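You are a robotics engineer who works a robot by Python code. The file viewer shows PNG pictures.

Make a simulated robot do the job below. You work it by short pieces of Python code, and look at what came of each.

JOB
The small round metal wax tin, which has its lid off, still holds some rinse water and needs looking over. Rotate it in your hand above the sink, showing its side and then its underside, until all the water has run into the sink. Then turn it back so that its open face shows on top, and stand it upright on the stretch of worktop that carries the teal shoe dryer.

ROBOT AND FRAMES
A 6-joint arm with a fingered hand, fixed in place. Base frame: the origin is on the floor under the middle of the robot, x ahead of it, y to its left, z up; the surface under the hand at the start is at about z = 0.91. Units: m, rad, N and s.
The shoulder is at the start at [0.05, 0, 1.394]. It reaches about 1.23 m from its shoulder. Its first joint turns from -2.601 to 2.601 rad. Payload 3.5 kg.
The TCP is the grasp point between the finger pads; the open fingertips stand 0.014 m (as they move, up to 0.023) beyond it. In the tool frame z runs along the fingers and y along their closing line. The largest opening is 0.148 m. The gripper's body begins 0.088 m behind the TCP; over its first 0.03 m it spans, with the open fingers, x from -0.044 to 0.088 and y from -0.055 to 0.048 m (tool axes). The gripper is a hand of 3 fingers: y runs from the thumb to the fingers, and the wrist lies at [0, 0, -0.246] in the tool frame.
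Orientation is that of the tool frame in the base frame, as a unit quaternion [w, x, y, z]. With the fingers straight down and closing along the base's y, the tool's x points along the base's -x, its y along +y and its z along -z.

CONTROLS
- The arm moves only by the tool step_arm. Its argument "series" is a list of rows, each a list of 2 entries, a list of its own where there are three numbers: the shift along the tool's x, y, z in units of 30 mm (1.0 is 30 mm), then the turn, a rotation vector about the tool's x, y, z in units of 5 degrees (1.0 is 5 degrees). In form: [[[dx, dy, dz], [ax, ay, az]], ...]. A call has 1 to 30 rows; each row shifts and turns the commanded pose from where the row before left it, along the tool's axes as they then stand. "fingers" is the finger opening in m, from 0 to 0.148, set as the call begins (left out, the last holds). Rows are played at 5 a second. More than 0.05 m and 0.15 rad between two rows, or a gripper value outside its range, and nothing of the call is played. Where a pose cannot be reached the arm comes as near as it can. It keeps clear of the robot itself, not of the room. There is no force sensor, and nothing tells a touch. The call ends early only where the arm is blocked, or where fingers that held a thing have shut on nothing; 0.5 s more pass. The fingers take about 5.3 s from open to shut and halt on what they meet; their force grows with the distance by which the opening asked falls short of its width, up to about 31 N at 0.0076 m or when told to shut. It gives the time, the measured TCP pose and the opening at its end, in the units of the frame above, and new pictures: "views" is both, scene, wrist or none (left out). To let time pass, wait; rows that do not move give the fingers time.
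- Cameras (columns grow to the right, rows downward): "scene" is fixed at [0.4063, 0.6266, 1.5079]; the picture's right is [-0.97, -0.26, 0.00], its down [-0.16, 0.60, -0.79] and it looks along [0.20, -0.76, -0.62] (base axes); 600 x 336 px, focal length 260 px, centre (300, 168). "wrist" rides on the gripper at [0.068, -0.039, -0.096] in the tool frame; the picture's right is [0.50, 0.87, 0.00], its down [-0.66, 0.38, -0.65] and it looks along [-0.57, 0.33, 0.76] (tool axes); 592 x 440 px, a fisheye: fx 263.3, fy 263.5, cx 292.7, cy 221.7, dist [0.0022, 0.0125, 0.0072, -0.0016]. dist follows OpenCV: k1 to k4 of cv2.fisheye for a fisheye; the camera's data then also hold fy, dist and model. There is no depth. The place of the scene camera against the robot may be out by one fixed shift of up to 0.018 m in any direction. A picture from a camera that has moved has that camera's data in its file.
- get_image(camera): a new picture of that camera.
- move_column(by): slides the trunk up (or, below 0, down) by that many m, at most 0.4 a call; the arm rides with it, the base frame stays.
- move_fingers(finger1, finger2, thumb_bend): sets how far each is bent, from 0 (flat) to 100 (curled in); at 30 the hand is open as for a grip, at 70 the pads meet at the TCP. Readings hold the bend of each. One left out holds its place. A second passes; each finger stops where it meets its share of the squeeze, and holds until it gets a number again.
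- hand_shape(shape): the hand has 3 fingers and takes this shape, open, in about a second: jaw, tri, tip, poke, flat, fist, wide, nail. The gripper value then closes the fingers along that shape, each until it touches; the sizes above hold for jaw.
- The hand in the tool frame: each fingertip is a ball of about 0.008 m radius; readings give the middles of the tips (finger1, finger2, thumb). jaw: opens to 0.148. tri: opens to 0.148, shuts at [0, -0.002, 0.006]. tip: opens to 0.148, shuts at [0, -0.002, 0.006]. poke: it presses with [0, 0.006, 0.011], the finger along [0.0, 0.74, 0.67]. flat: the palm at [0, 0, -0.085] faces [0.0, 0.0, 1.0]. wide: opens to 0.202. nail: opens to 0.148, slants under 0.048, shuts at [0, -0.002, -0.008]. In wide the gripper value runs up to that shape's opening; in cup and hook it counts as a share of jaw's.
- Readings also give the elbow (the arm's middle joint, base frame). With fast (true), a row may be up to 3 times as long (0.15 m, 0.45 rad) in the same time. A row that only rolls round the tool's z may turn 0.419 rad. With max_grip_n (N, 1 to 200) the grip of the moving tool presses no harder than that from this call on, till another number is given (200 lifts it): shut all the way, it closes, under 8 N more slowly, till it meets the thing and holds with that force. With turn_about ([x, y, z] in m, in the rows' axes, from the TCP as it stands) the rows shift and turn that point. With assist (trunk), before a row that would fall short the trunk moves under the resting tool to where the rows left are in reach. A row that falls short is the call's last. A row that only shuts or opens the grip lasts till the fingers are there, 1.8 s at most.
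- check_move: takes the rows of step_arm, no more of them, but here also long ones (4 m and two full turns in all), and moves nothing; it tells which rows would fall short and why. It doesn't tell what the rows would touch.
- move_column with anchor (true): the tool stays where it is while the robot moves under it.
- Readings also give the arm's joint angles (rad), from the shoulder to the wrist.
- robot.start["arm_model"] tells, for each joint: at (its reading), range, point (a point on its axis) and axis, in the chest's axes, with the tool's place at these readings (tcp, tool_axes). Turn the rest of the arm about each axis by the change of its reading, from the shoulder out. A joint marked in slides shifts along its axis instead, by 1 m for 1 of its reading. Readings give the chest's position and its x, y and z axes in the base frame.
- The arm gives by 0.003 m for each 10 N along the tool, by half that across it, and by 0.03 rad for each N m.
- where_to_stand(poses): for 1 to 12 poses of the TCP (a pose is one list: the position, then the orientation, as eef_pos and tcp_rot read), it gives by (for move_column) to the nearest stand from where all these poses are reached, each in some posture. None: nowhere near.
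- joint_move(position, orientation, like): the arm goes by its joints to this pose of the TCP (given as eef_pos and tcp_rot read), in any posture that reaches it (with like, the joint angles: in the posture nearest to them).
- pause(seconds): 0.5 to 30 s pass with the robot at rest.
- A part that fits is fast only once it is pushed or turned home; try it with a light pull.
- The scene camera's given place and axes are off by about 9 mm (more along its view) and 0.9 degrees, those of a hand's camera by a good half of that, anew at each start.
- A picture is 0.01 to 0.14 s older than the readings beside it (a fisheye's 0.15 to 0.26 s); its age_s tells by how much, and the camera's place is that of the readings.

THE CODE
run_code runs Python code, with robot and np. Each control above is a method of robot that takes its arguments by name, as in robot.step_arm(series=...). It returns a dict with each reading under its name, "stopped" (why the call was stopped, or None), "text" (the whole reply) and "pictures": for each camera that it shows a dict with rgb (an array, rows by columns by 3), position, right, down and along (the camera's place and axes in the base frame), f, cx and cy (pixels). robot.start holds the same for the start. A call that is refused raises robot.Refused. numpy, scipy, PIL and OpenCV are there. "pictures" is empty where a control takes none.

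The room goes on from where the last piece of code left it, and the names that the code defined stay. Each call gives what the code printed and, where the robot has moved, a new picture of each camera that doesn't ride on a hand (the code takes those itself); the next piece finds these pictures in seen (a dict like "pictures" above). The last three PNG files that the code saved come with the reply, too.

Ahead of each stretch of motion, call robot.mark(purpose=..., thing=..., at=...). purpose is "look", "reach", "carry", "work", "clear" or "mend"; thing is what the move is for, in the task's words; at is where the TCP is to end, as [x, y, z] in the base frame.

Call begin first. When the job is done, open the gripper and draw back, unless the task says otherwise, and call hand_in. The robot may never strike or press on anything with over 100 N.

Request:
begin()

```text
The code runs in /workdir/runs/start0.
t: 0.0
eef_pos: [0.6145, -0.3613, 1.147]
tcp_rot: [-0.001, 0.0, 1.0, 0.0]
width: 0.1481
shape: jaw
bend: [30.0, 30.0, 30.0]
fingertips: [[0.0704, 0.0408, 0.0062], [-0.0707, 0.041, 0.0057], [0.0001, -0.0826, 0.0067]]
joint angles: [0.569, 0.0, 0.115, 0.115, 0.0, -1.571, -2.14]
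elbow: [0.5294, -0.3074, 1.395]
trunk travel left (down, up): [-0.909, 0.061]
chest position: [-0.0002, 0.0001, 1.3941]
chest axes: [[1.0, 0.0, 0.0], [0.0, 1.0, 0.0], [0.0, 0.0, 1.0]]
at 0 s; pictures: scene
```

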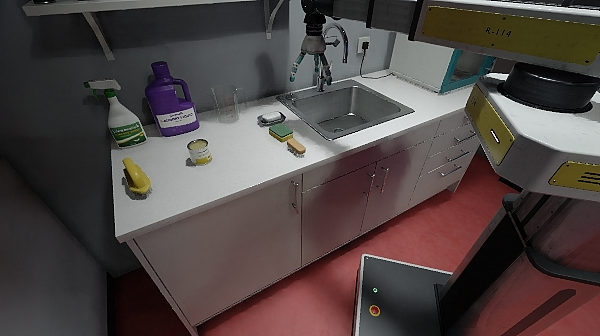

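```python
import json
from PIL import Image
print({k:v for k,v in robot.start.items() if k not in ('pictures',)})
s=robot.get_image(camera='scene'); w=robot.get_image(camera='wrist')
S=s['pictures']['scene']; W=w['pictures']['wrist']
for P in (S,W): print({k:v for k,v in P.items() if k!='rgb'})
Image.fromarray(S['rgb']).resize((1800,1008),Image.LANCZOS).save('s0.png')
Image.fromarray(W['rgb']).resize((1480,1100),Image.LANCZOS).save('w0.png')
```

```text
{'stopped': None, 'text': 't: 0.0\neef_pos: [0.6145, -0.3613, 1.147]\ntcp_rot: [-0.001, 0.0, 1.0, 0.0]\nwidth: 0.1481\nshape: jaw\nbend: [30.0, 30.0, 30.0]\nfingertips: [[0.0704, 0.0408, 0.0062], [-0.0707, 0.041, 0.0057], [0.0001, -0.0826, 0.0067]]\njoint angles: [0.569, 0.0, 0.115, 0.115, 0.0, -1.571, -2.14]\nelbow: [0.5294, -0.3074, 1.395]\ntrunk travel left (down, up): [-0.909, 0.061]\nchest position: [-0.0002, 0.0001, 1.3941]\nchest axes: [[1.0, 0.0, 0.0], [0.0, 1.0, 0.0], [0.0, 0.0, 1.0]]', 't': 0.0, 'eef_pos': [0.6145, -0.3613, 1.147], 'tcp_rot': [-0.001, 0.0, 1.0, 0.0], 'width': 0.1481, 'shape': 'jaw', 'bend': [30.0, 30.0, 30.0], 'fingertips': [[0.0704, 0.0408, 0.0062], [-0.0707, 0.041, 0.0057], [0.0001, -0.0826, 0.0067]], 'joint angles': [0.569, 0.0, 0.115, 0.115, 0.0, -1.571, -2.14], 'elbow': [0.5294, -0.3074, 1.395], 'trunk travel left (down, up)': [-0.909, 0.061], 'chest position': [-0.0002, 0.0001, 1.3941], 'chest axes': [[1.0, 0.0, 0.0], [0.0, 1.0, 0.0], [0.0, 0.0, 1.0]], 'arm_model': {'at': [0.5688, 0.0, 0.11432, 0.11572, 0.0, -1.5708, -2.13942], 'range': [[-2.56563, 2.56563], [0.0, 0.0], [0.0, 0.27925], [0.0, 0.27925], [-2.86234, 2.86234], [-2.00713, 2.00713], [-3.00197, 3.00197]], 'point': [[0.05, 0.0, -0.1099], [0.05, 0.0, 0.0001], [0.416, -0.2339, 0.0001], [0.5303, -0.307, 0.0001], [0.5303, -0.307, 0.0001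], [0.6145, -0.3608, 0.0001], [0.6145, -0.3608, -0.0649]], 'axis': [[0.0, 0.0, -1.0], [0.0, 0.0, 0.0], [0.8426, -0.5386, 0.0], [0.8426, -0.5386, 0.0], [0.8426, -0.5386, 0.0], [-0.5386, -0.8426, 0.0001], [-0.0001, -0.0001, -1.0]], 'slides': [False, False, True, True, False, False, False], 'tcp': [0.6145, -0.3608, -0.2456], 'tool_axes': [[-1.0, 0.0001, 0.0001], [0.0, 1.0, -0.0001], [-0.0001, -0.0001, -1.0]]}}
{'position': array([0.4063, 0.6266, 1.5079]), 'right': array([-0.9661, -0.2583,  0.    ]), 'down': array([-0.1598,  0.5976, -0.7857]), 'along': array([ 0.203 , -0.759 , -0.6186]), 'f': 260.3, 'cx': 300.0, 'cy': 168.0, 'age_s': 0.099}
{'position': array([ 0.548 , -0.4009,  1.2447]), 'right': array([-4.996e-01,  8.662e-01, -1.000e-04]), 'down': array([0.6554, 0.3781, 0.6539]), 'along': array([ 0.5664,  0.3267, -0.7567]), 'f': 263.3, 'cx': 292.7, 'cy': 221.7, 'fy': 263.5, 'dist': array([ 0.0022,  0.0125,  0.0072, -0.0016]), 'model': 'fisheye', 'age_s': 0.21}
at 0 s; pictures: s0.png, w0.png
```

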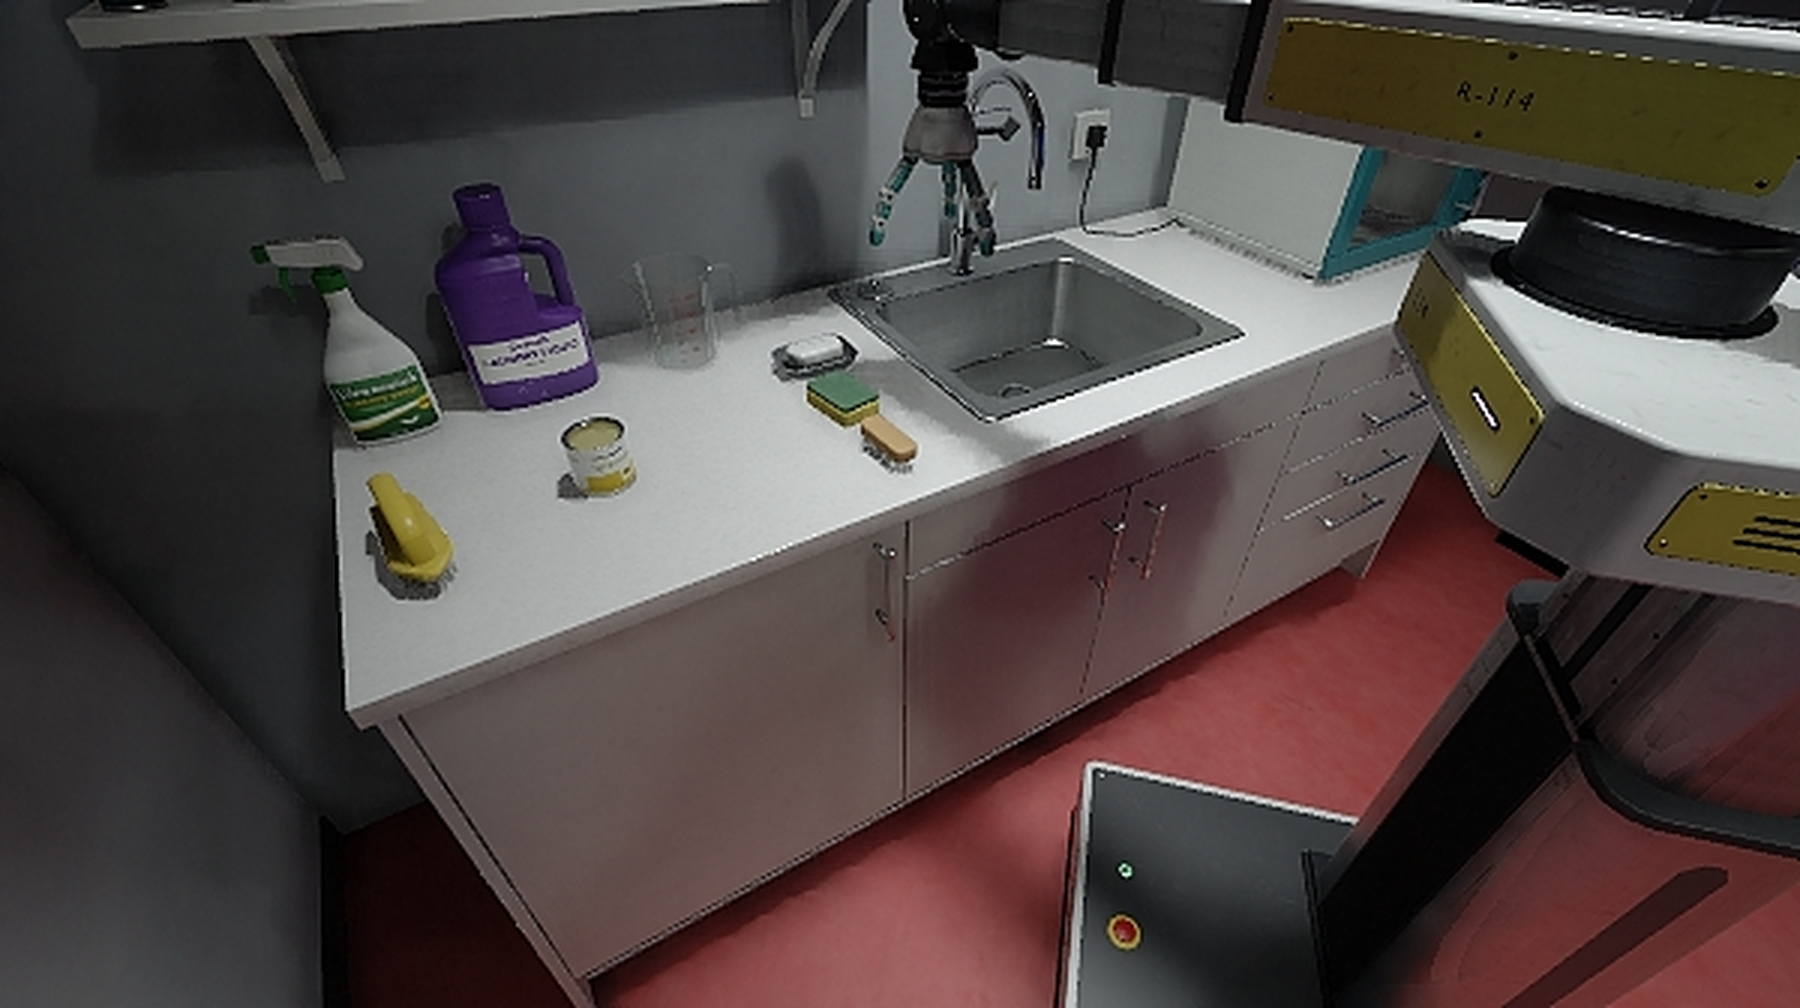

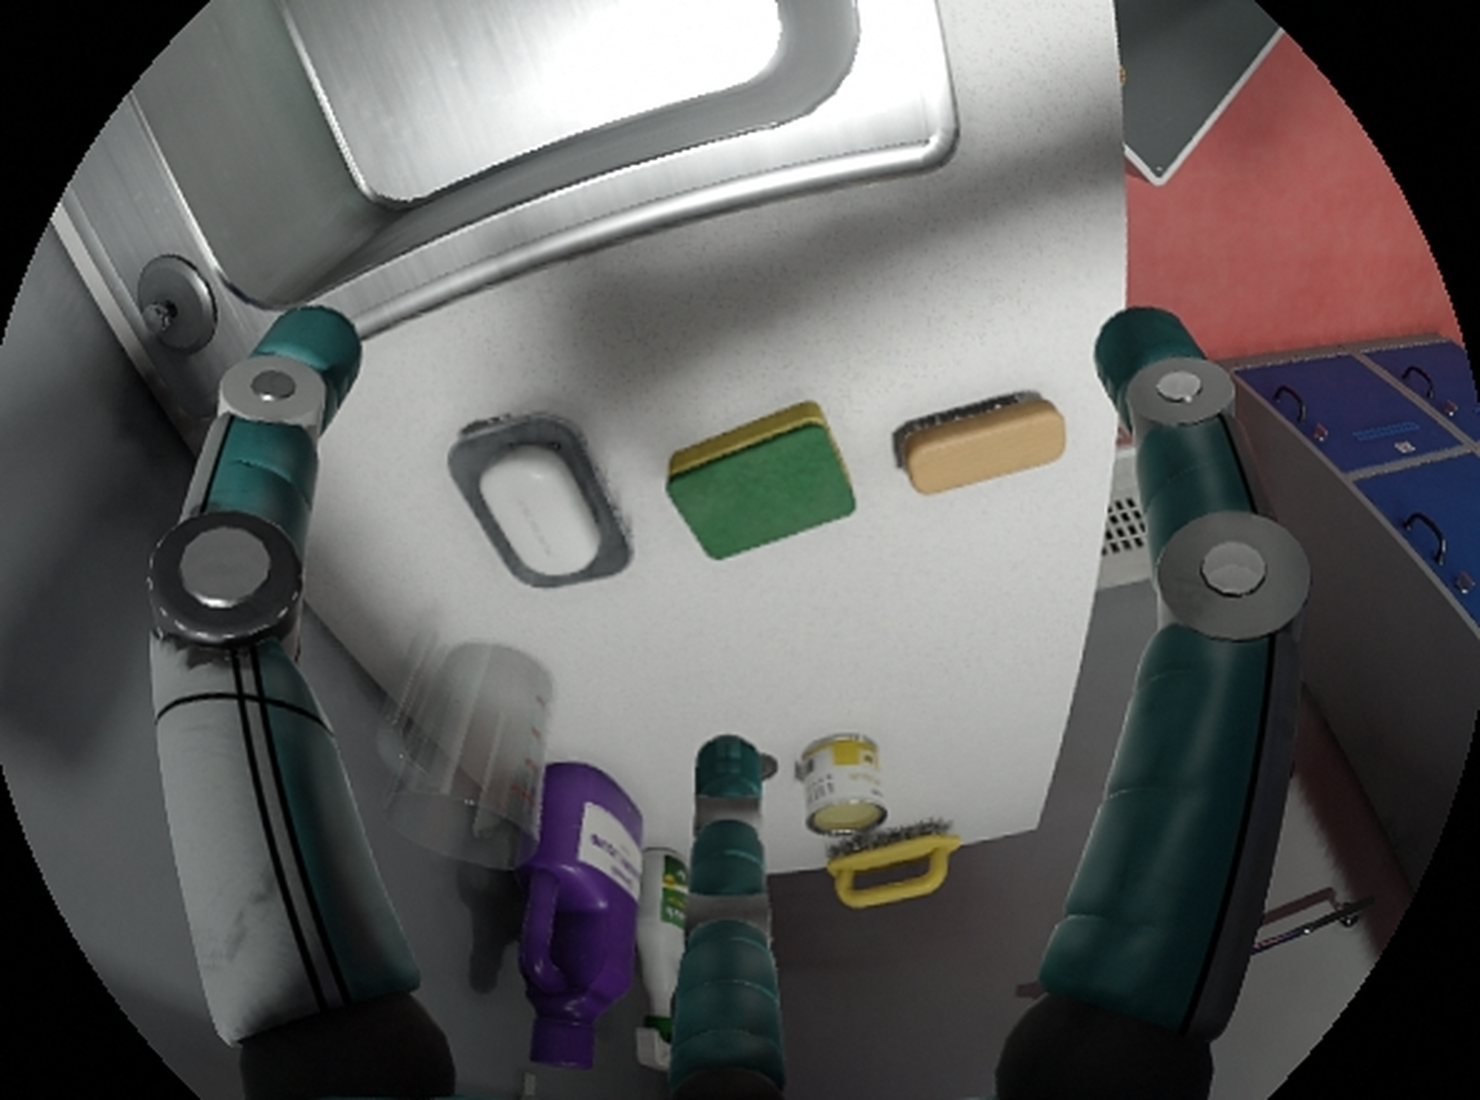

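```python
import cv2
from scipy.spatial.transform import Rotation as Rot
def ray(P,u,v):
    if P.get('model')=='fisheye':
        K=np.array([[P['f'],0,P['cx']],[0,P['fy'],P['cy']],[0,0,1]])
        xd=(u-P['cx'])/P['f']; yd=(v-P['cy'])/P['fy']; td=np.hypot(xd,yd); k=P['dist']; t=td
        for _ in range(30):
            t=t-(t*(1+k[0]*t**2+k[1]*t**4+k[2]*t**6+k[3]*t**8)-td)/(1+3*k[0]*t**2+5*k[1]*t**4+7*k[2]*t**6+9*k[3]*t**8)
        d=np.array([np.sin(t)*xd/max(td,1e-9),np.sin(t)*yd/max(td,1e-9),np.cos(t)])
    else:
        d=np.array([(u-P['cx'])/P['f'],(v-P['cy'])/P['f'],1.]); d/=np.linalg.norm(d)
    return d[0]*np.array(P['right'])+d[1]*np.array(P['down'])+d[2]*np.array(P['along'])
def onz(P,u,v,z):
    d=ray(P,u,v); o=np.array(P['position']); return o+d*(z-o[2])/d[2]
def proj(P,X):
    X=np.atleast_2d(X)-np.array(P['position'])
    x=X@np.array(P['right']); y=X@np.array(P['down']); z=X@np.array(P['along'])
    if P.get('model')=='fisheye':
        r=np.hypot(x,y); t=np.arctan2(r,z); k=P['dist']; td=t*(1+k[0]*t**2+k[1]*t**4+k[2]*t**6+k[3]*t**8)
        return np.stack([P['cx']+P['f']*td*x/r,P['cy']+P['fy']*td*y/r],1)
    return np.stack([P['cx']+P['f']*x/z,P['cy']+P['f']*y/z],1)
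def tri(obs):
    A=np.zeros((3,3));b=np.zeros(3)
    for P,u,v in obs:
        d=ray(P,u,v);M=np.eye(3)-np.outer(d,d);A+=M;b+=M@np.array(P['position'])
    X=np.linalg.solve(A,b)
    return X,[float(np.linalg.norm(np.cross(X-np.array(P['position']),ray(P,u,v)))) for P,u,v in obs]
def crop(P,x0,y0,x1,y1,name,k=12,gain=1.0):
    a=P['rgb'][y0:y1,x0:x1]
    a=np.clip(255*(a/255.)**(1/gain),0,255).astype(np.uint8)
    im=cv2.resize(a,None,fx=k,fy=k,interpolation=cv2.INTER_CUBIC)
    im=np.ascontiguousarray(im)
    st=10 if k>=5 else 20
    for x in range((x0+st-1)//st*st,x1,st):
        X=int((x-x0+.5)*k); cv2.line(im,(X,0),(X,10),(255,0,0),1); cv2.putText(im,str(x),(X-14,24),0,.45,(255,0,0),1)
    for y in range((y0+st-1)//st*st,y1,st):
        Y=int((y-y0+.5)*k); cv2.line(im,(0,Y),(10,Y),(255,0,0),1); cv2.putText(im,str(y),(12,Y+5),0,.45,(255,0,0),1)
    if name: Image.fromarray(im).save(name)
    return im
np.set_printoptions(precision=4,suppress=True)
crop(S,170,125,230,180,'a.png',16)
crop(W,300,280,370,345,'b.png',14)
crop(S,265,10,505,150,'c.png',7,1.3)
for n,(u,v) in dict(tinfoot=(608/3,485/3),sinkFL=(990/3,420/3),sinkFR=(1246/3,333/3),sinkBL=(828/3,290/3),sinkBR=(1058/3,238/3),topFL=(348/3,712/3),topF=(1390/3,322/3),dryerFL=(1318/3,283/3),dryerBL=(1170/3,215/3),soap=(815/3,362/3),sponge=(842/3,408/3),brush=(890/3,455/3),jug=(688/3,352/3),bottle=(540/3,395/3),spray=(395/3,430/3),ybrush=(415/3,565/3),tap=(962/3,270/3)).items():
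    print(n,onz(S,u-.33,v-.33,.91))
```

```text
tinfoot [ 0.9753 -0.0501  0.91  ]
sinkFL [ 0.53   -0.3306  0.91  ]
sinkFR [ 0.1532 -0.7217  0.91  ]
sinkBL [ 0.9076 -0.7101  0.91  ]
sinkBR [ 0.5146 -1.1079  0.91  ]
topFL [1.0171 0.3246 0.91  ]
topF [-0.0953 -0.8332  0.91  ]
dryerFL [ 0.0017 -0.9872  0.91  ]
dryerBL [ 0.2774 -1.3307  0.91  ]
soap [ 0.8328 -0.4313  0.91  ]
sponge [ 0.7458 -0.3072  0.91  ]
brush [ 0.6449 -0.2084  0.91  ]
jug [ 1.0468 -0.41    0.91  ]
bottle [ 1.1975 -0.2254  0.91  ]
spray [ 1.3357 -0.0878  0.91  ]
ybrush [1.1037 0.1402 0.91  ]
tap [ 0.681  -0.8738  0.91  ]
at 0 s; pictures: a.png, b.png, c.png
```

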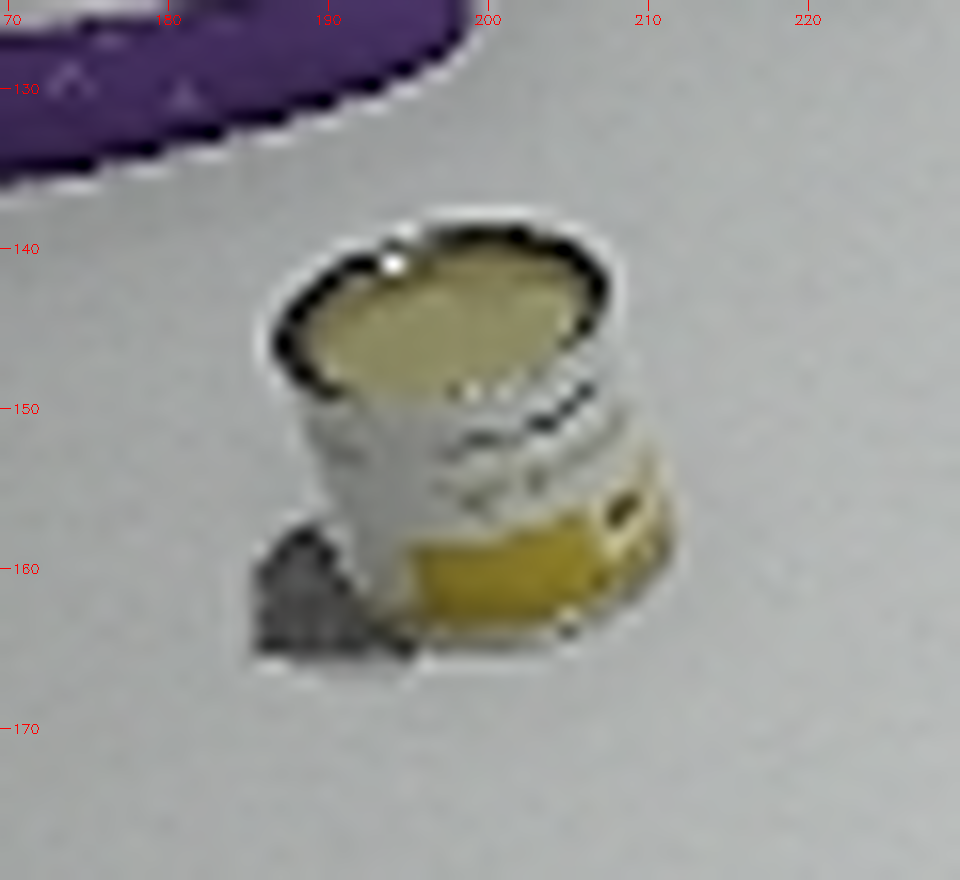

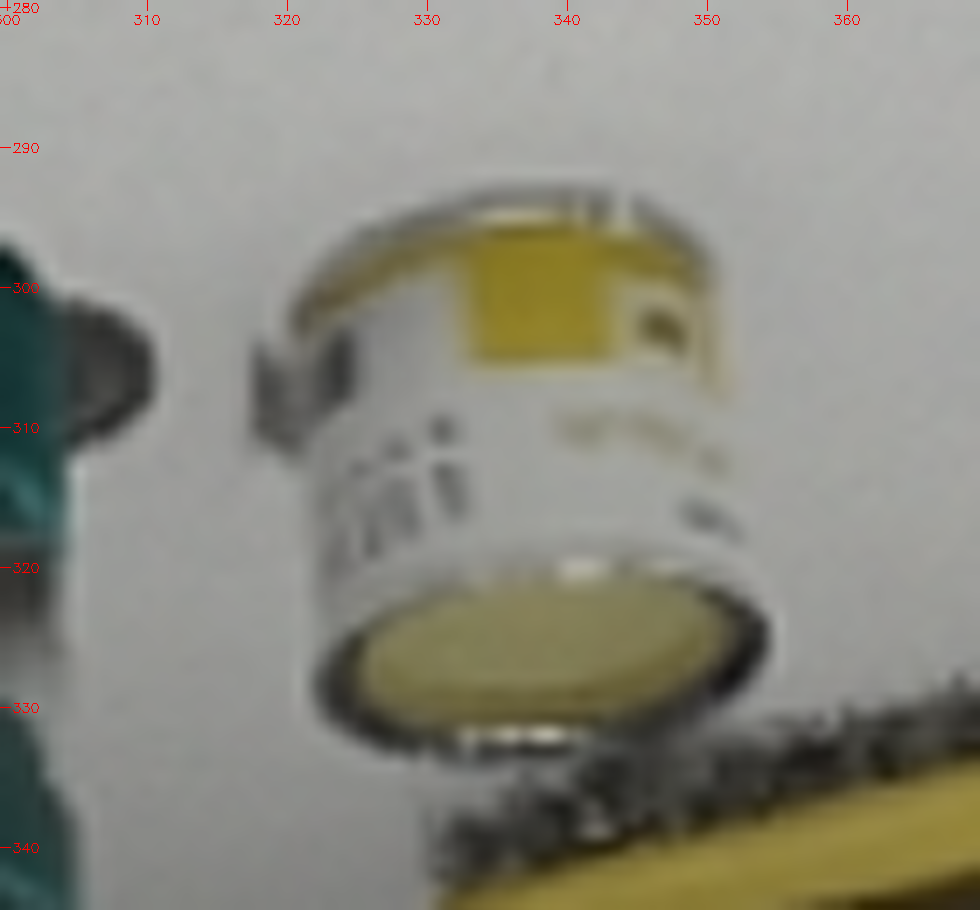

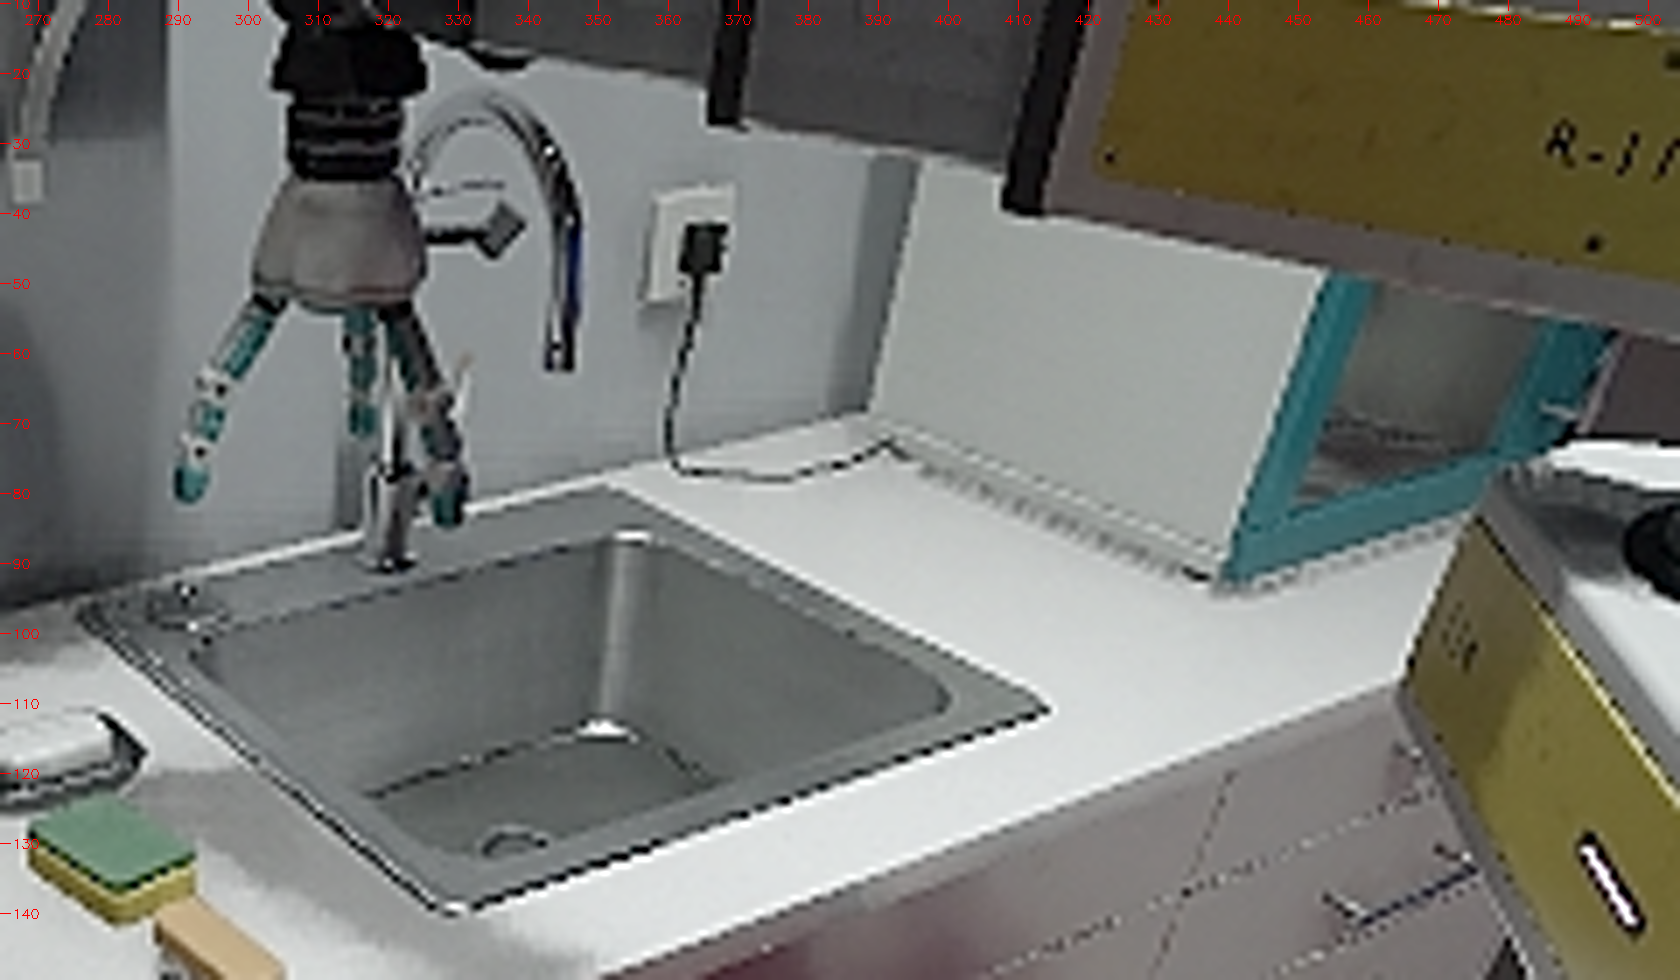

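```python
print('disc',onz(W,305,306,.91),proj(S,onz(W,305,306,.91)))
print('top centre',tri([(S,197,143.8),(W,338.2,326.3)]))
for z in (.97,.98,.99): print(z,onz(S,197,143.8,z),onz(W,338.2,326.3,z))
print('sponge corners', tri([(S,292.2,131.3),(W,330,170)]),tri([(S,268.7,129),(W,286.5,223.5)]))
print('sink FL',onz(W,948/2.5,165/2.5,.91),onz(S,329.5,140,.91))
print('top FL',tri([(S,115.5,237),(W,1038/2.5,827/2.5)]),onz(W,1038/2.5,827/2.5,.91))
for u,v in [(1113,10),(1126,250),(1105,550),(1038,827)]: print(onz(W,u/2.5,v/2.5,.91))
for u,v in [(348,712),(905,503),(1390,322)]: print(onz(S,u/3,v/3,.91))
for n,(u,v) in dict(inFL=(329,135),inFR=(402,110),inBL=(291,103),inBR=(355,85),spout=(344.5,62)).items(): print(n,onz(S,u,v,.912))
ft=np.array(robot.start['fingertips']); R0=Rot.from_quat(np.roll(robot.start['tcp_rot'],-1)).as_matrix()
FT=ft@R0.T+robot.start['eef_pos']; print(proj(S,FT),proj(W,FT)*2.5)
crop(W,255,270,335,440,'b.png',7,1.5)
crop(S,0,0,300,150,'a.png',6,1.6)
```

```text
disc [ 1.0187 -0.0947  0.91  ] [[198.7125 153.2139]]
top centre (array([ 0.968 , -0.045 ,  0.9863]), [0.00824008481771768, 0.008240216420235617])
0.97 [ 0.998  -0.0758  0.97  ] [ 0.9783 -0.0309  0.97  ]
0.98 [ 0.987  -0.0627  0.98  ] [ 0.9627 -0.0444  0.98  ]
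0.99 [ 0.976  -0.0496  0.99  ] [ 0.947  -0.0578  0.99  ]
sponge corners (array([ 0.6744, -0.2769,  0.9559]), [0.0076410164838165325, 0.007641773923137106]) (array([ 0.7825, -0.2788,  0.95  ]), [0.004936163002627779, 0.0049364010935981405])
sink FL [ 0.5248 -0.2908  0.91  ] [ 0.5302 -0.3278  0.91  ]
top FL (array([1.0101, 0.3276, 0.9121]), [0.0037410189739338685, 0.003740001627806746]) [1.0068 0.3268 0.91  ]
[ 0.4016 -0.2705  0.91  ]
[ 0.4955 -0.1782  0.91  ]
[ 0.6554 -0.0167  0.91  ]
[1.0068 0.3268 0.91  ]
[1.0154 0.3253 0.91  ]
[ 0.597  -0.1105  0.91  ]
[-0.0962 -0.8292  0.91  ]
inFL [ 0.5391 -0.3649  0.912 ]
inFR [ 0.2183 -0.708   0.912 ]
inBL [ 0.7961 -0.6421  0.912 ]
inBR [ 0.487  -0.9991  0.912 ]
spout [ 0.6116 -1.4616  0.912 ]
[[329.8088  87.8947]
 [293.5456  84.2915]
 [318.1554  75.5942]] [[1121.0196  336.5677]
 [ 736.272   739.5341]
 [ 348.3127  330.6962]]
at 0 s; pictures: b.png, a.png
```

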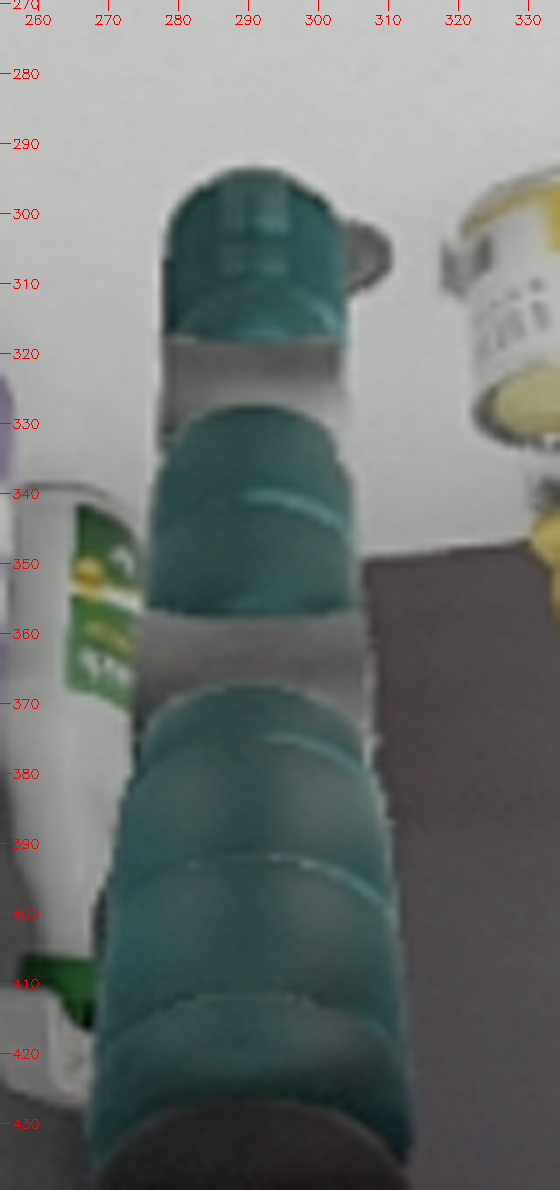

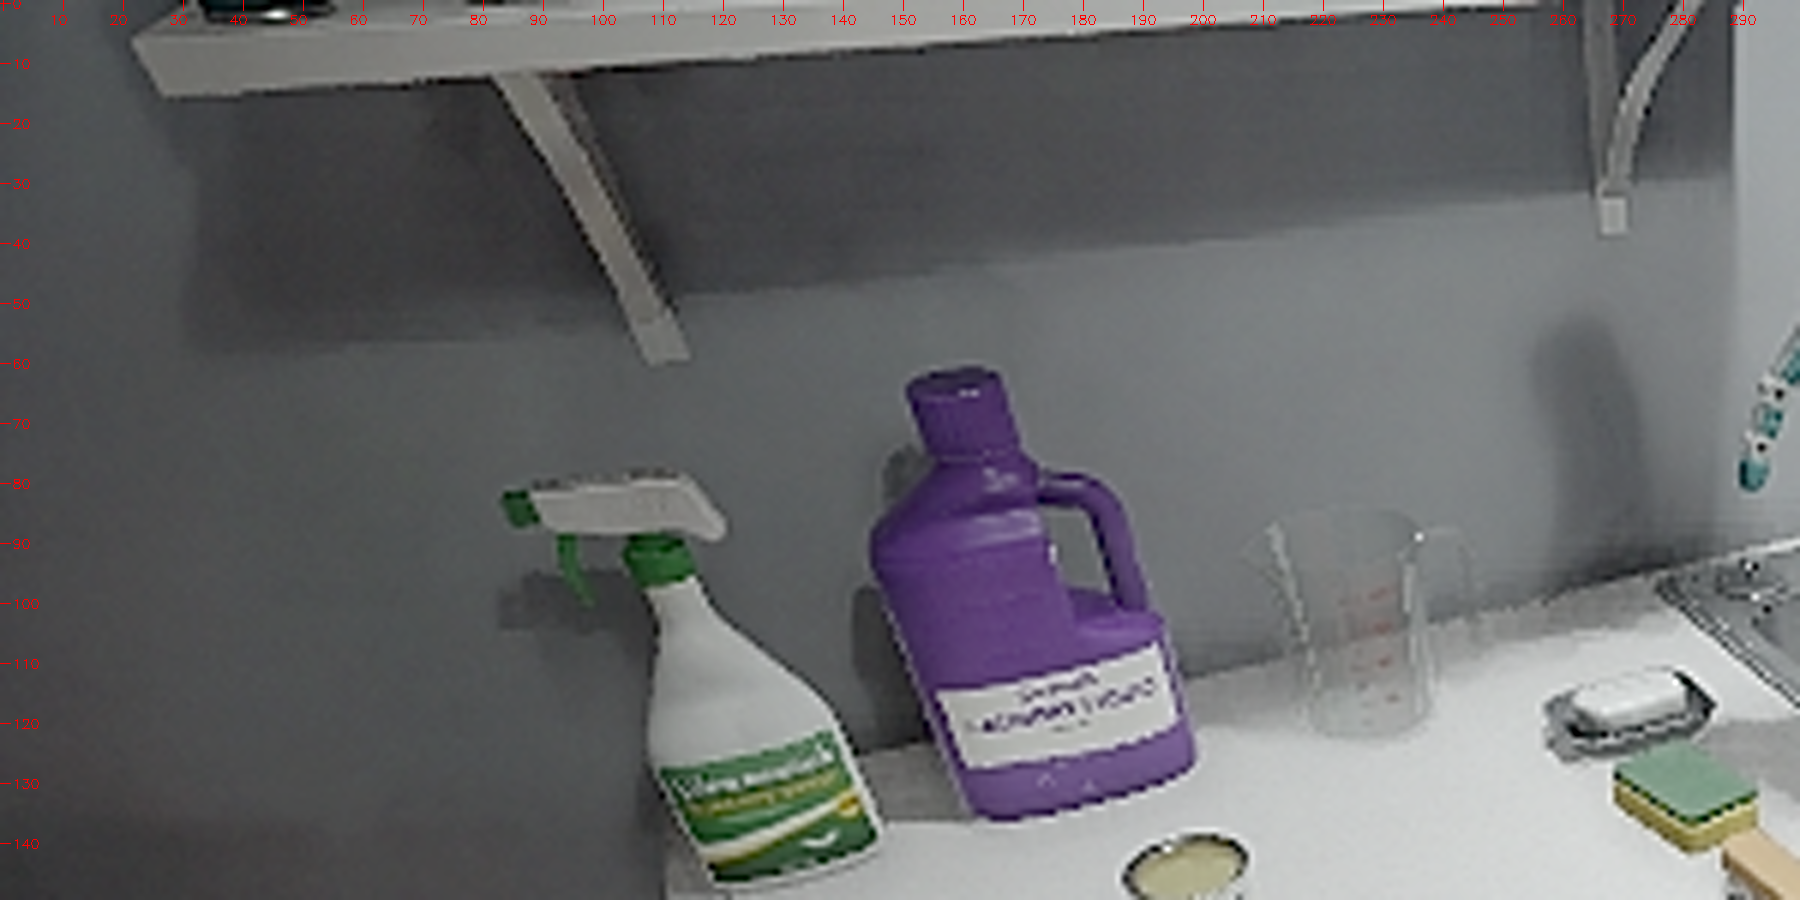

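```python
for rows in ([[[0,0,2],[0,0,0]]],[[[0,0,6],[0,0,0]]],[[[0,0,12],[0,0,0]]],[[[-8,8,2],[0,-13,0]]]):
    r=robot.check_move(series=rows); print(rows,r['text'][:600]); print()
print(r.keys())
# wrist camera in the tool frame
p0=np.array(robot.start['eef_pos'])
WT=dict(W); WT['position']=R0.T@(W['position']-p0)
for k in ('right','down','along'): WT[k]=R0.T@W[k]
print({k:WT[k] for k in ('position','right','down','along')})
def onplane(P,u,v,n,c):
    d=ray(P,u,v);o=np.array(P['position']);n=np.array(n);return o+d*(c-n@o)/(n@d)
for n,(u,v),c in (('mid',(225,570),.009),('dist',(271,385),.008),('tip',(320,347),0)):
    print(n,onplane(WT,u/2.5,v/2.5,[1,0,0],c))
crop(S,280,0,480,70,'a.png',9,1.8)
```

```text
[[[0, 0, 2], [0, 0, 0]]] would fall short: row 1 (row 1: the arm can't take that pose from this posture; short by 0.06 m and 0.0 rad; no clear posture reaches the last pose from here; with assist the robot looks for a place from which the rows are in reach)
fingertips at the last pose, as now bent (base frame): [[0.544, -0.32, 1.082], [0.686, -0.32, 1.082], [0.615, -0.443, 1.082]]

[[[0, 0, 6], [0, 0, 0]]] would fall short: row 1 (row 1: the arm can't take that pose from this posture; short by 0.18 m and 0.0 rad; no clear posture reaches the last pose from here; with assist the robot looks for a place from which the rows are in reach)
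fingertips at the last pose, as now bent (base frame): [[0.544, -0.32, 0.962], [0.686, -0.32, 0.962], [0.614, -0.443, 0.962]]

[[[0, 0, 12], [0, 0, 0]]] would fall short: row 1 (row 1: the arm can't take that pose from this posture; short by 0.36 m and 0.0 rad; no clear posture reaches the last pose from here; with assist the robot looks for a place from which the rows are in reach)
fingertips at the last pose, as now bent (base frame): [[0.543, -0.32, 0.782], [0.685, -0.32, 0.782], [0.614, -0.443, 0.782]]

[[[-8, 8, 2], [0, -13, 0]]] would fall short: row 1 (row 1: the arm can't take that pose from this posture; short by 0.334 m and 1.1 rad; the last pose is in reach with the trunk moved by -0.2 m; with assist the robot looks for a place from which the rows are in reach)
fingertips at the last pose, as now bent (base frame): [[0.83, -0.08, 1.021], [0.89, -0.08, 1.15], [0.86, -0.203, 1.085]]

dict_keys(['stopped', 'text', 'would fall short', 'fingertips at the last pose, as now bent (base frame)', 'pictures'])
{'position': array([ 0.0667, -0.0396, -0.0976]), 'right': array([0.4996, 0.8662, 0.0011]), 'down': array([-0.6541,  0.3781, -0.6552]), 'along': array([-0.5679,  0.3267,  0.7556])}
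mid [ 0.009  -0.0663 -0.0578]
dist [ 0.008  -0.0794 -0.0262]
tip [ 0.     -0.084  -0.0016]
at 0 s; pictures: scene, a.png
```

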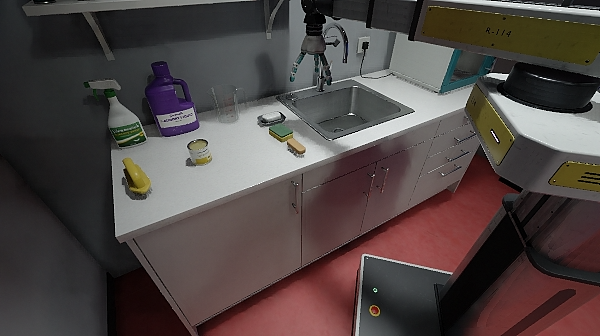

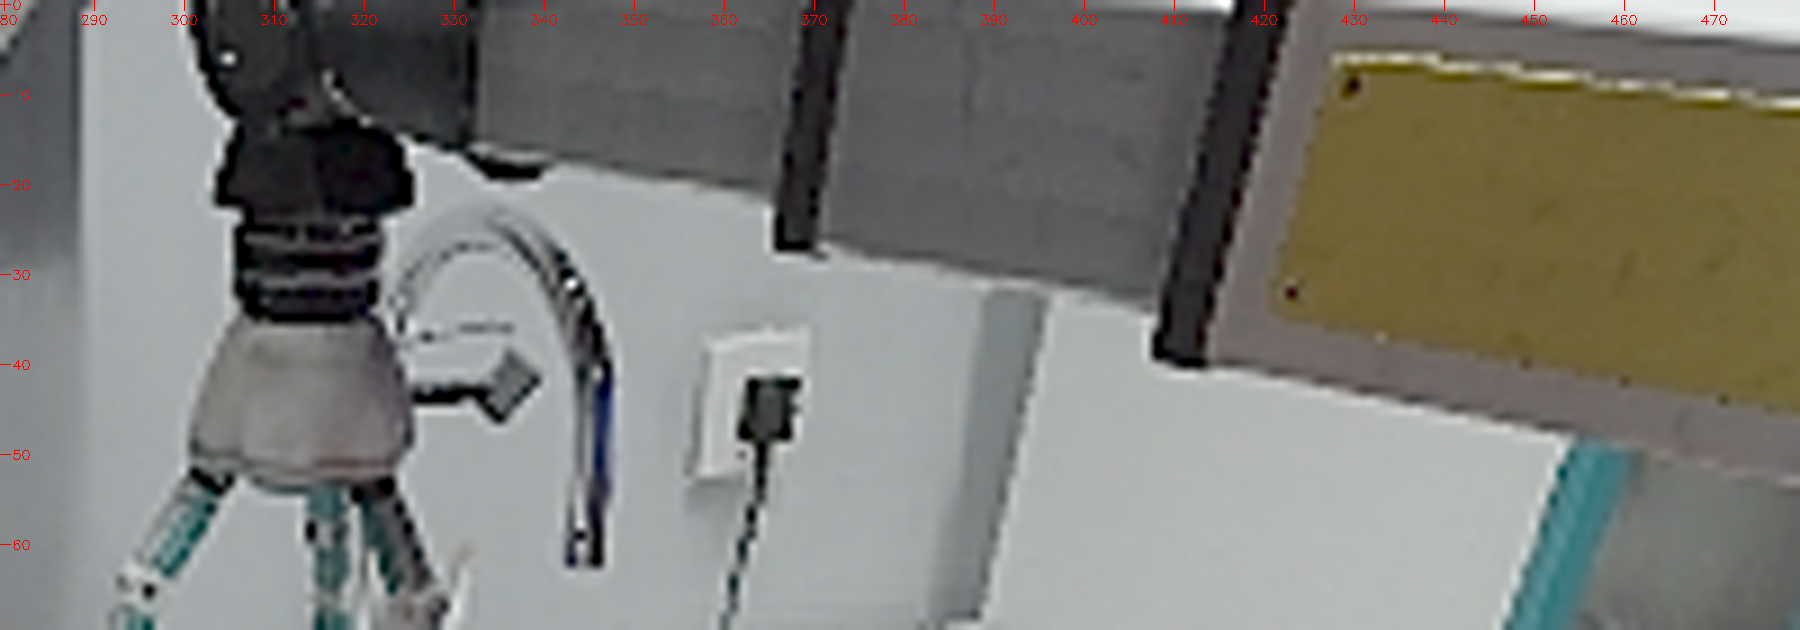

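```python
from scipy.optimize import least_squares
AM=robot.start['arm_model']
def fk(q,h):
    p=np.array(AM['tcp']);R=np.array(AM['tool_axes']).T
    for i in range(6,-1,-1):
        d=q[i]-AM['at'][i]; ax=np.array(AM['axis'][i]);pt=np.array(AM['point'][i])
        if not ax.any(): continue
        ax=ax/np.linalg.norm(ax)
        if AM['slides'][i]: p=p+ax*d
        else:
            M=Rot.from_rotvec(ax*d).as_matrix();p=pt+M@(p-pt);R=M@R
    return p+[0,0,h],Rot.from_matrix(R).as_matrix()
def full(v): return np.array([v[0],0,v[1],v[1],v[2],v[3],v[4]])
def ik(p,R,v0):
    def f(v):
        a,B=fk(full(v),v[5]);return np.r_[a-p,.3*Rot.from_matrix(B.T@R).as_rotvec()]
    r=least_squares(f,v0,xtol=1e-12,ftol=1e-12);return r.x
def Rside(head,th):
    h=np.radians(head);t=np.radians(th)
    z=np.array([np.cos(t)*np.cos(h),np.cos(t)*np.sin(h),-np.sin(t)]);x=np.array([np.sin(t)*np.cos(h),np.sin(t)*np.sin(h),np.cos(t)])
    return np.c_[x,np.cross(z,x),z]
def adj(P,e):
    A=np.c_[P['right'],P['down'],P['along']];B=A@Rot.from_rotvec(e[3:]).as_matrix()
    Q=dict(P);Q['position']=P['position']+A@e[:3];Q['right'],Q['down'],Q['along']=B.T;return Q
pairs=[((197,143.8),(338.2,326.3),None),((292.2,131.3),(330,170),None),((268.7,129),(286.5,223.5),None),((283,137.5),(342.5,204),None),((115.5,237),(415,330.6),.91),((329.5,140),(379,66),.91)]
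tipsS=np.array([[328.6,82.3],[291.5,79],[316.3,69.8]])
def res(x):
    A=adj(S,x[:6]);B=adj(W,x[6:12]);o=[x[:3]/[.007,.007,.01],x[3:6]/.011,x[6:9]/.004,x[9:12]/.006]
    for i,(a,b,z) in enumerate(pairs):
        X=x[12+3*i:15+3*i];o+= [(proj(A,X)[0]-a)/.6,(proj(B,X)[0]-b)/1.]
        if z:o.append([(X[2]-z)/.003])
    o.append((proj(A,FT+[0,0,.003])-tipsS).ravel()/1.)
    return np.concatenate(o)
x0=np.r_[np.zeros(12),np.concatenate([tri([(S,*a),(W,*b)])[0] for a,b,z in pairs])]
sol=least_squares(res,x0);print(sol.cost,sol.x[:12]);print(sol.x[12:].reshape(-1,3))
eS=sol.x[:6];eW=sol.x[6:12];SC=adj(S,eS);WC=adj(W,eW)
N=np.array([1,-1,0])/2**.5;A_=np.array([1,1,0])/2**.5
na=lambda p:np.array([p@N,p@A_,p[2]])
for n,(u,v) in dict(inFL=(329,135),inFR=(402,110),inBL=(291,103),inBR=(355,85),outFR=(415,111),outBR=(352,79),tap=(320.3,89.5),dryFL=(439,94),dryBL=(390,71),edge1=(116,237),edge2=(301.7,167.7),edge3=(463,107.3)).items(): print(n,onz(SC,u,v,.91),na(onz(SC,u,v,.91)))
ta=na(onz(SC,320.3,89.5,.912))[1]
print('spout',na(onplane(SC,344.5,62,A_,ta)),na(onplane(SC,334,23,A_,ta)))
for u,v in [(905,435),(1062,400),(1065,455),(920,492)]: print('brush',onz(WC,u/2.5,v/2.5,.945))
ad=np.array([.8426,-.5386,0]);al=np.array([.5386,.8426,0])
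for n,(u,v),w_ in (('wristbot',(325,14.5),.02),('knob',(337,19),0),('seg3',(364,21),.04),('collar2',(368,27),.055),('collar1',(410,40),.07),('house',(455,49),.08)):
    X=onplane(SC,u,v,al,al[0]*.05+w_);print(n,(X-[.05,0,0])@ad,X[2]-1.394)
```

```text
8.766069710649331 [ 0.001   0.0046  0.0046 -0.0109  0.0028  0.0059  0.0006 -0.0024 -0.0029
 -0.0008  0.0019  0.0006]
[[ 0.9647 -0.041   0.9799]
 [ 0.6705 -0.2722  0.941 ]
 [ 0.7816 -0.2753  0.938 ]
 [ 0.7045 -0.2241  0.9403]
 [ 1.0059  0.3314  0.9094]
 [ 0.521  -0.2921  0.9113]]
inFL [ 0.5293 -0.3345  0.91  ] [0.6108 0.1377 0.91  ]
inFR [ 0.216  -0.6588  0.91  ] [ 0.6186 -0.3131  0.91  ]
inBL [ 0.7762 -0.5997  0.91  ] [0.9729 0.1248 0.91  ]
inBR [ 0.4741 -0.9337  0.91  ] [ 0.9955 -0.325   0.91  ]
outFR [ 0.1541 -0.6633  0.91  ] [ 0.578  -0.3601  0.91  ]
outBR [ 0.5017 -1.0295  0.91  ] [ 1.0827 -0.3732  0.91  ]
tap [ 0.6622 -0.8152  0.91  ] [ 1.0446 -0.1082  0.91  ]
dryFL [ 0.0081 -0.9149  0.91  ] [ 0.6527 -0.6412  0.91  ]
dryBL [ 0.2695 -1.2419  0.91  ] [ 1.0687 -0.6876  0.91  ]
edge1 [1.0038 0.3315 0.91  ] [0.4754 0.9442 0.91  ]
edge2 [ 0.5873 -0.0879  0.91  ] [0.4774 0.3532 0.91  ]
edge3 [-0.0848 -0.7667  0.91  ] [ 0.4821 -0.6021  0.91  ]
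spout [ 0.8496 -0.1054  1.1145] [ 0.9543 -0.1054  1.2647]
brush [ 0.6494 -0.2334  0.945 ]
brush [ 0.582  -0.1707  0.945 ]
brush [ 0.6063 -0.1418  0.945 ]
brush [ 0.6745 -0.2017  0.945 ]
wristbot 0.6021238271644567 -0.03065467007548306
knob 0.5684180656806264 -0.041470737958775095
seg3 0.4379354463133469 -0.0268884419476223
collar2 0.41206993087997307 -0.03628410683269023
collar1 0.2792095509001014 -0.044391791182523344
house 0.17083465068425605 -0.04270890839491659
at 0 s; pictures: none, as the robot has not moved
```

```python
def pose(r): return np.array(r['eef_pos']),Rot.from_quat(np.roll(r['tcp_rot'],-1)).as_matrix()
def vof(r):
    q=r['joint angles'];return np.array([q[0],(q[2]+q[3])/2,q[4],q[5],q[6],r['chest position'][2]])
def rows_of(ps):
    out=[]
    for (p,R),(q,Q) in zip(ps[:-1],ps[1:]):
        out.append([(R.T@(q-p)/.03).round(4).tolist(),(np.degrees(Rot.from_matrix(R.T@Q).as_rotvec())/5).round(4).tolist()])
    return out
def ease(n,k=4,k2=None):
    k2=k if k2 is None else k2
    i=np.arange(n)+.5;v=np.minimum(1,np.minimum(i/max(k,1e-6),(n-i)/max(k2,1e-6)));return np.r_[0,np.cumsum(v)/v.sum()]
def size(rows): return max(np.linalg.norm(a)*.03 for a,b in rows),max(np.radians(np.linalg.norm(b)*5) for a,b in rows)
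def show(r): print({k:r.get(k) for k in ('t','stopped','eef_pos','tcp_rot','width','bend','fingertips','joint angles','chest position')})
tin=np.array([.965,-.041,.95]);HG=-5;TH=20
RG=Rside(HG,TH);pG=tin-RG@np.array([0,-.038,-.008]);hd=np.array([np.cos(np.radians(HG)),np.sin(np.radians(HG)),0])
pPre=pG-.09*hd
v0=np.array([AM['at'][0],.115,0,-1.5708,AM['at'][6],1.3941]);v1=ik(pPre,RG,[0,.1,0,-.35,1.57,1.0]);print(pPre,v1)
vt=v1.copy();vt[5]=v0[5]
ps=[fk(full(v0+(vt-v0)*s),v0[5]) for s in ease(30,4)]
rows=rows_of(ps);print(size(rows));c=robot.check_move(series=rows);print(c['text']);print(ps[-1][0],ft@ps[-1][1].T+ps[-1][0])
if size(rows)[1]<.15 and 'row' not in str(c.get('would fall short','')).replace('no row',''):
    robot.mark(purpose='reach',thing='wax tin',at=pG.round(3).tolist())
    r=robot.move_fingers(finger1=62,finger2=62,thumb_bend=22);show(r)
    r=robot.step_arm(series=rows,views='wrist',max_grip_n=20);show(r)
    W1=robot.get_image(camera='wrist')['pictures']['wrist'];r1=r
    Image.fromarray(W1['rgb']).resize((1480,1100),Image.LANCZOS).save('w.png')
```

```text
[ 0.8795 -0.0717  0.9473] [ 0.0858  0.0809 -0.0038 -0.349   1.5751  1.0312]
(np.float64(0.018705647623111048), np.float64(0.1433192062561217))
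every row is in reach
fingertips at the last pose, as now bent (base frame): [[0.906, -0.115, 1.374], [0.857, -0.111, 1.241], [0.892, 0.01, 1.307]]
[ 0.8795 -0.0717  1.3102] [[ 0.9058 -0.1149  1.3742]
 [ 0.8572 -0.1109  1.2418]
 [ 0.893   0.0101  1.308 ]]
{'t': 1.3, 'stopped': None, 'eef_pos': [0.6145, -0.3613, 1.147], 'tcp_rot': [-0.001, 0.0, 1.0, 0.0], 'width': 0.0911, 'bend': [61.0, 61.0, 31.0], 'fingertips': [[0.0197, 0.0126, 0.0069], [-0.019, 0.0123, 0.0066], [0.0002, -0.0916, 0.0012]], 'joint angles': [0.569, 0.0, 0.115, 0.115, 0.0, -1.571, -2.14], 'chest position': [-0.0002, 0.0001, 1.3941]}
{'t': 7.8, 'stopped': None, 'eef_pos': [0.8786, -0.0714, 1.3097], 'tcp_rot': [0.026, 0.818, -0.036, 0.573], 'width': 0.0953, 'bend': [62.0, 62.0, 30.0], 'fingertips': [[0.0197, 0.0126, 0.0069], [-0.019, 0.0123, 0.0066], [-0.0002, -0.0952, -0.0004]], 'joint angles': [0.084, 0.0, 0.08, 0.08, -0.014, -0.349, 1.585], 'chest position': [-0.0003, 0.0002, 1.3943]}
at 8 s; pictures: scene, w.png
```

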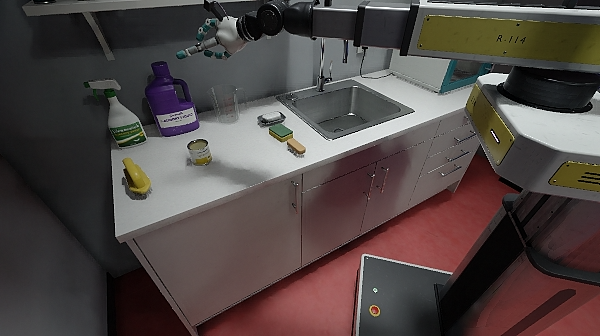

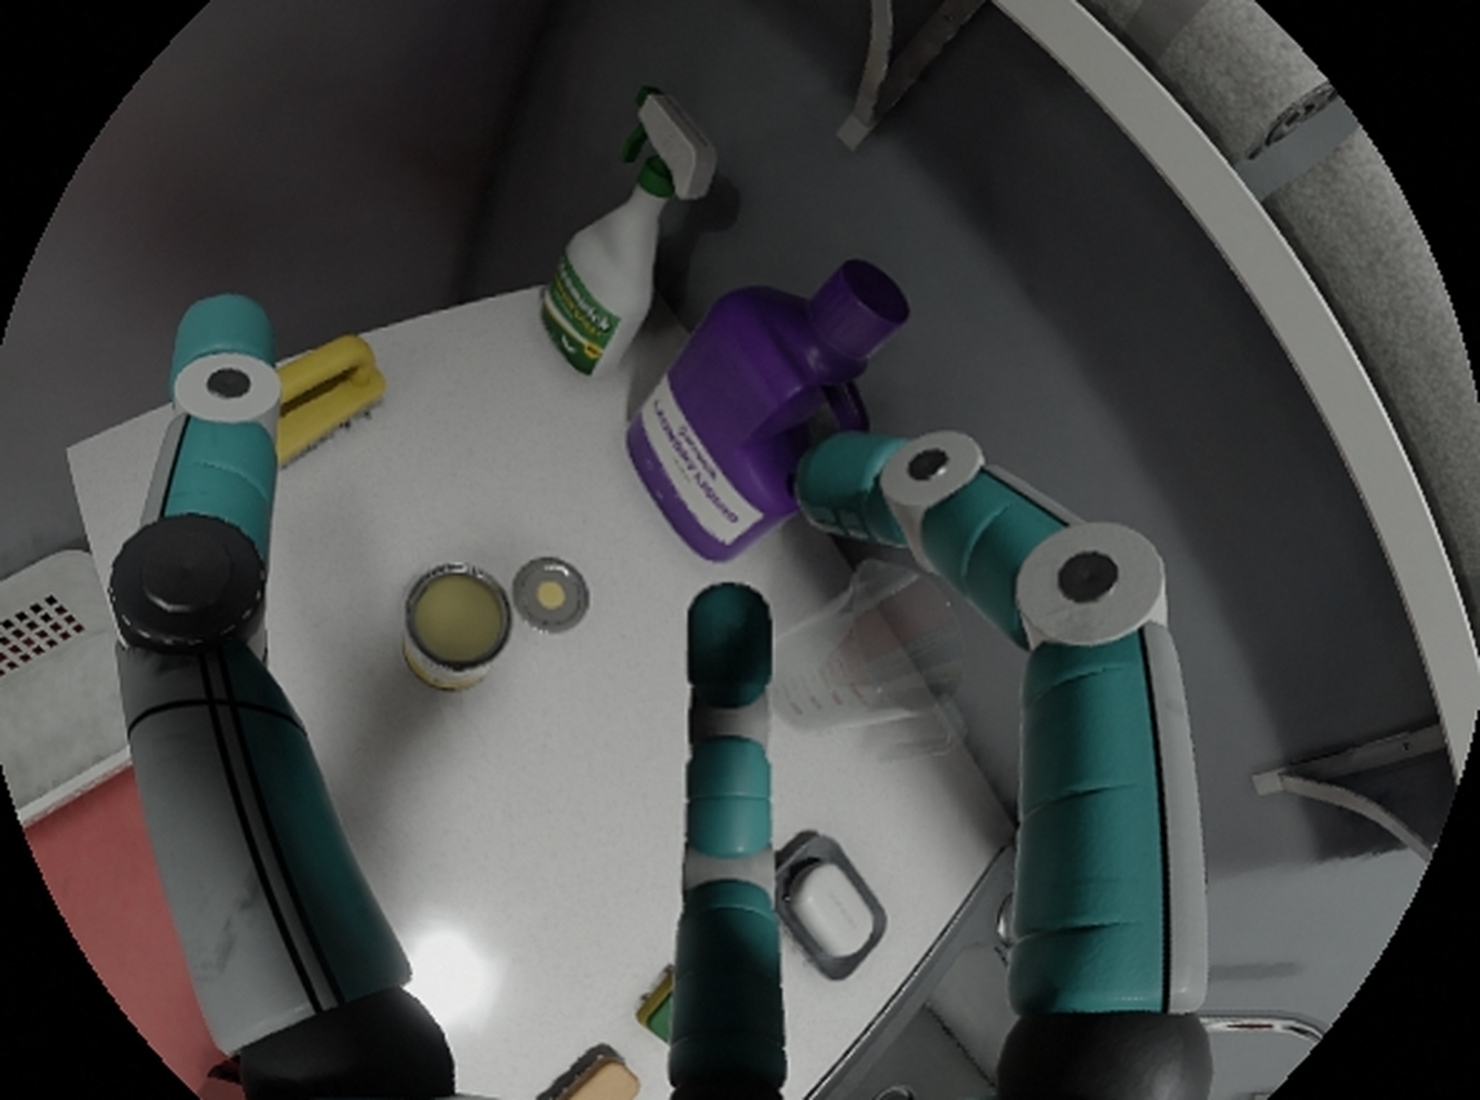

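```python
W1C=adj(W1,eW)
crop(W1,150,210,245,290,'a.png',12,1.3)
print(tri([(SC,197,143.8),(WC,338.2,326.3),(W1C,183,246)]))
for z in (.975,.98,.985):
    a,b,c,d=[onz(W1C,u,v,z) for u,v in ((162,246),(204.3,246),(183,225),(183,267))]
    print(z,(a+b+c+d)/4,np.linalg.norm(a-b),np.linalg.norm(c-d))
print('lid',onz(W1C,220,237.5,.915),np.linalg.norm(onz(W1C,205,237.5,.915)-onz(W1C,235.5,237.5,.915)))
print('corner',tri([(WC,415,330.6),(W1C,26.5,179.5)]))
S1=seen['scene'];crop(S1,265,20,505,150,'c.png',7,1.3)
```

```text
(array([ 0.9652, -0.0369,  0.9798]), [0.003925859880361618, 0.00357030962715462, 0.005045094149903781])
0.975 [ 0.9681 -0.032   0.975 ] 0.07431959562817732 0.0752777196516436
0.98 [ 0.9664 -0.032   0.98  ] 0.07346575117561721 0.07441286748469296
0.985 [ 0.9646 -0.0319  0.985 ] 0.0726119067230571 0.07354801531774231
lid [ 1.029  -0.1012  0.915 ] 0.06516212448331815
corner (array([1.0186, 0.3534, 0.899 ]), [0.0012706084116409341, 0.001272415725249376])
at 8 s; pictures: a.png, c.png
```

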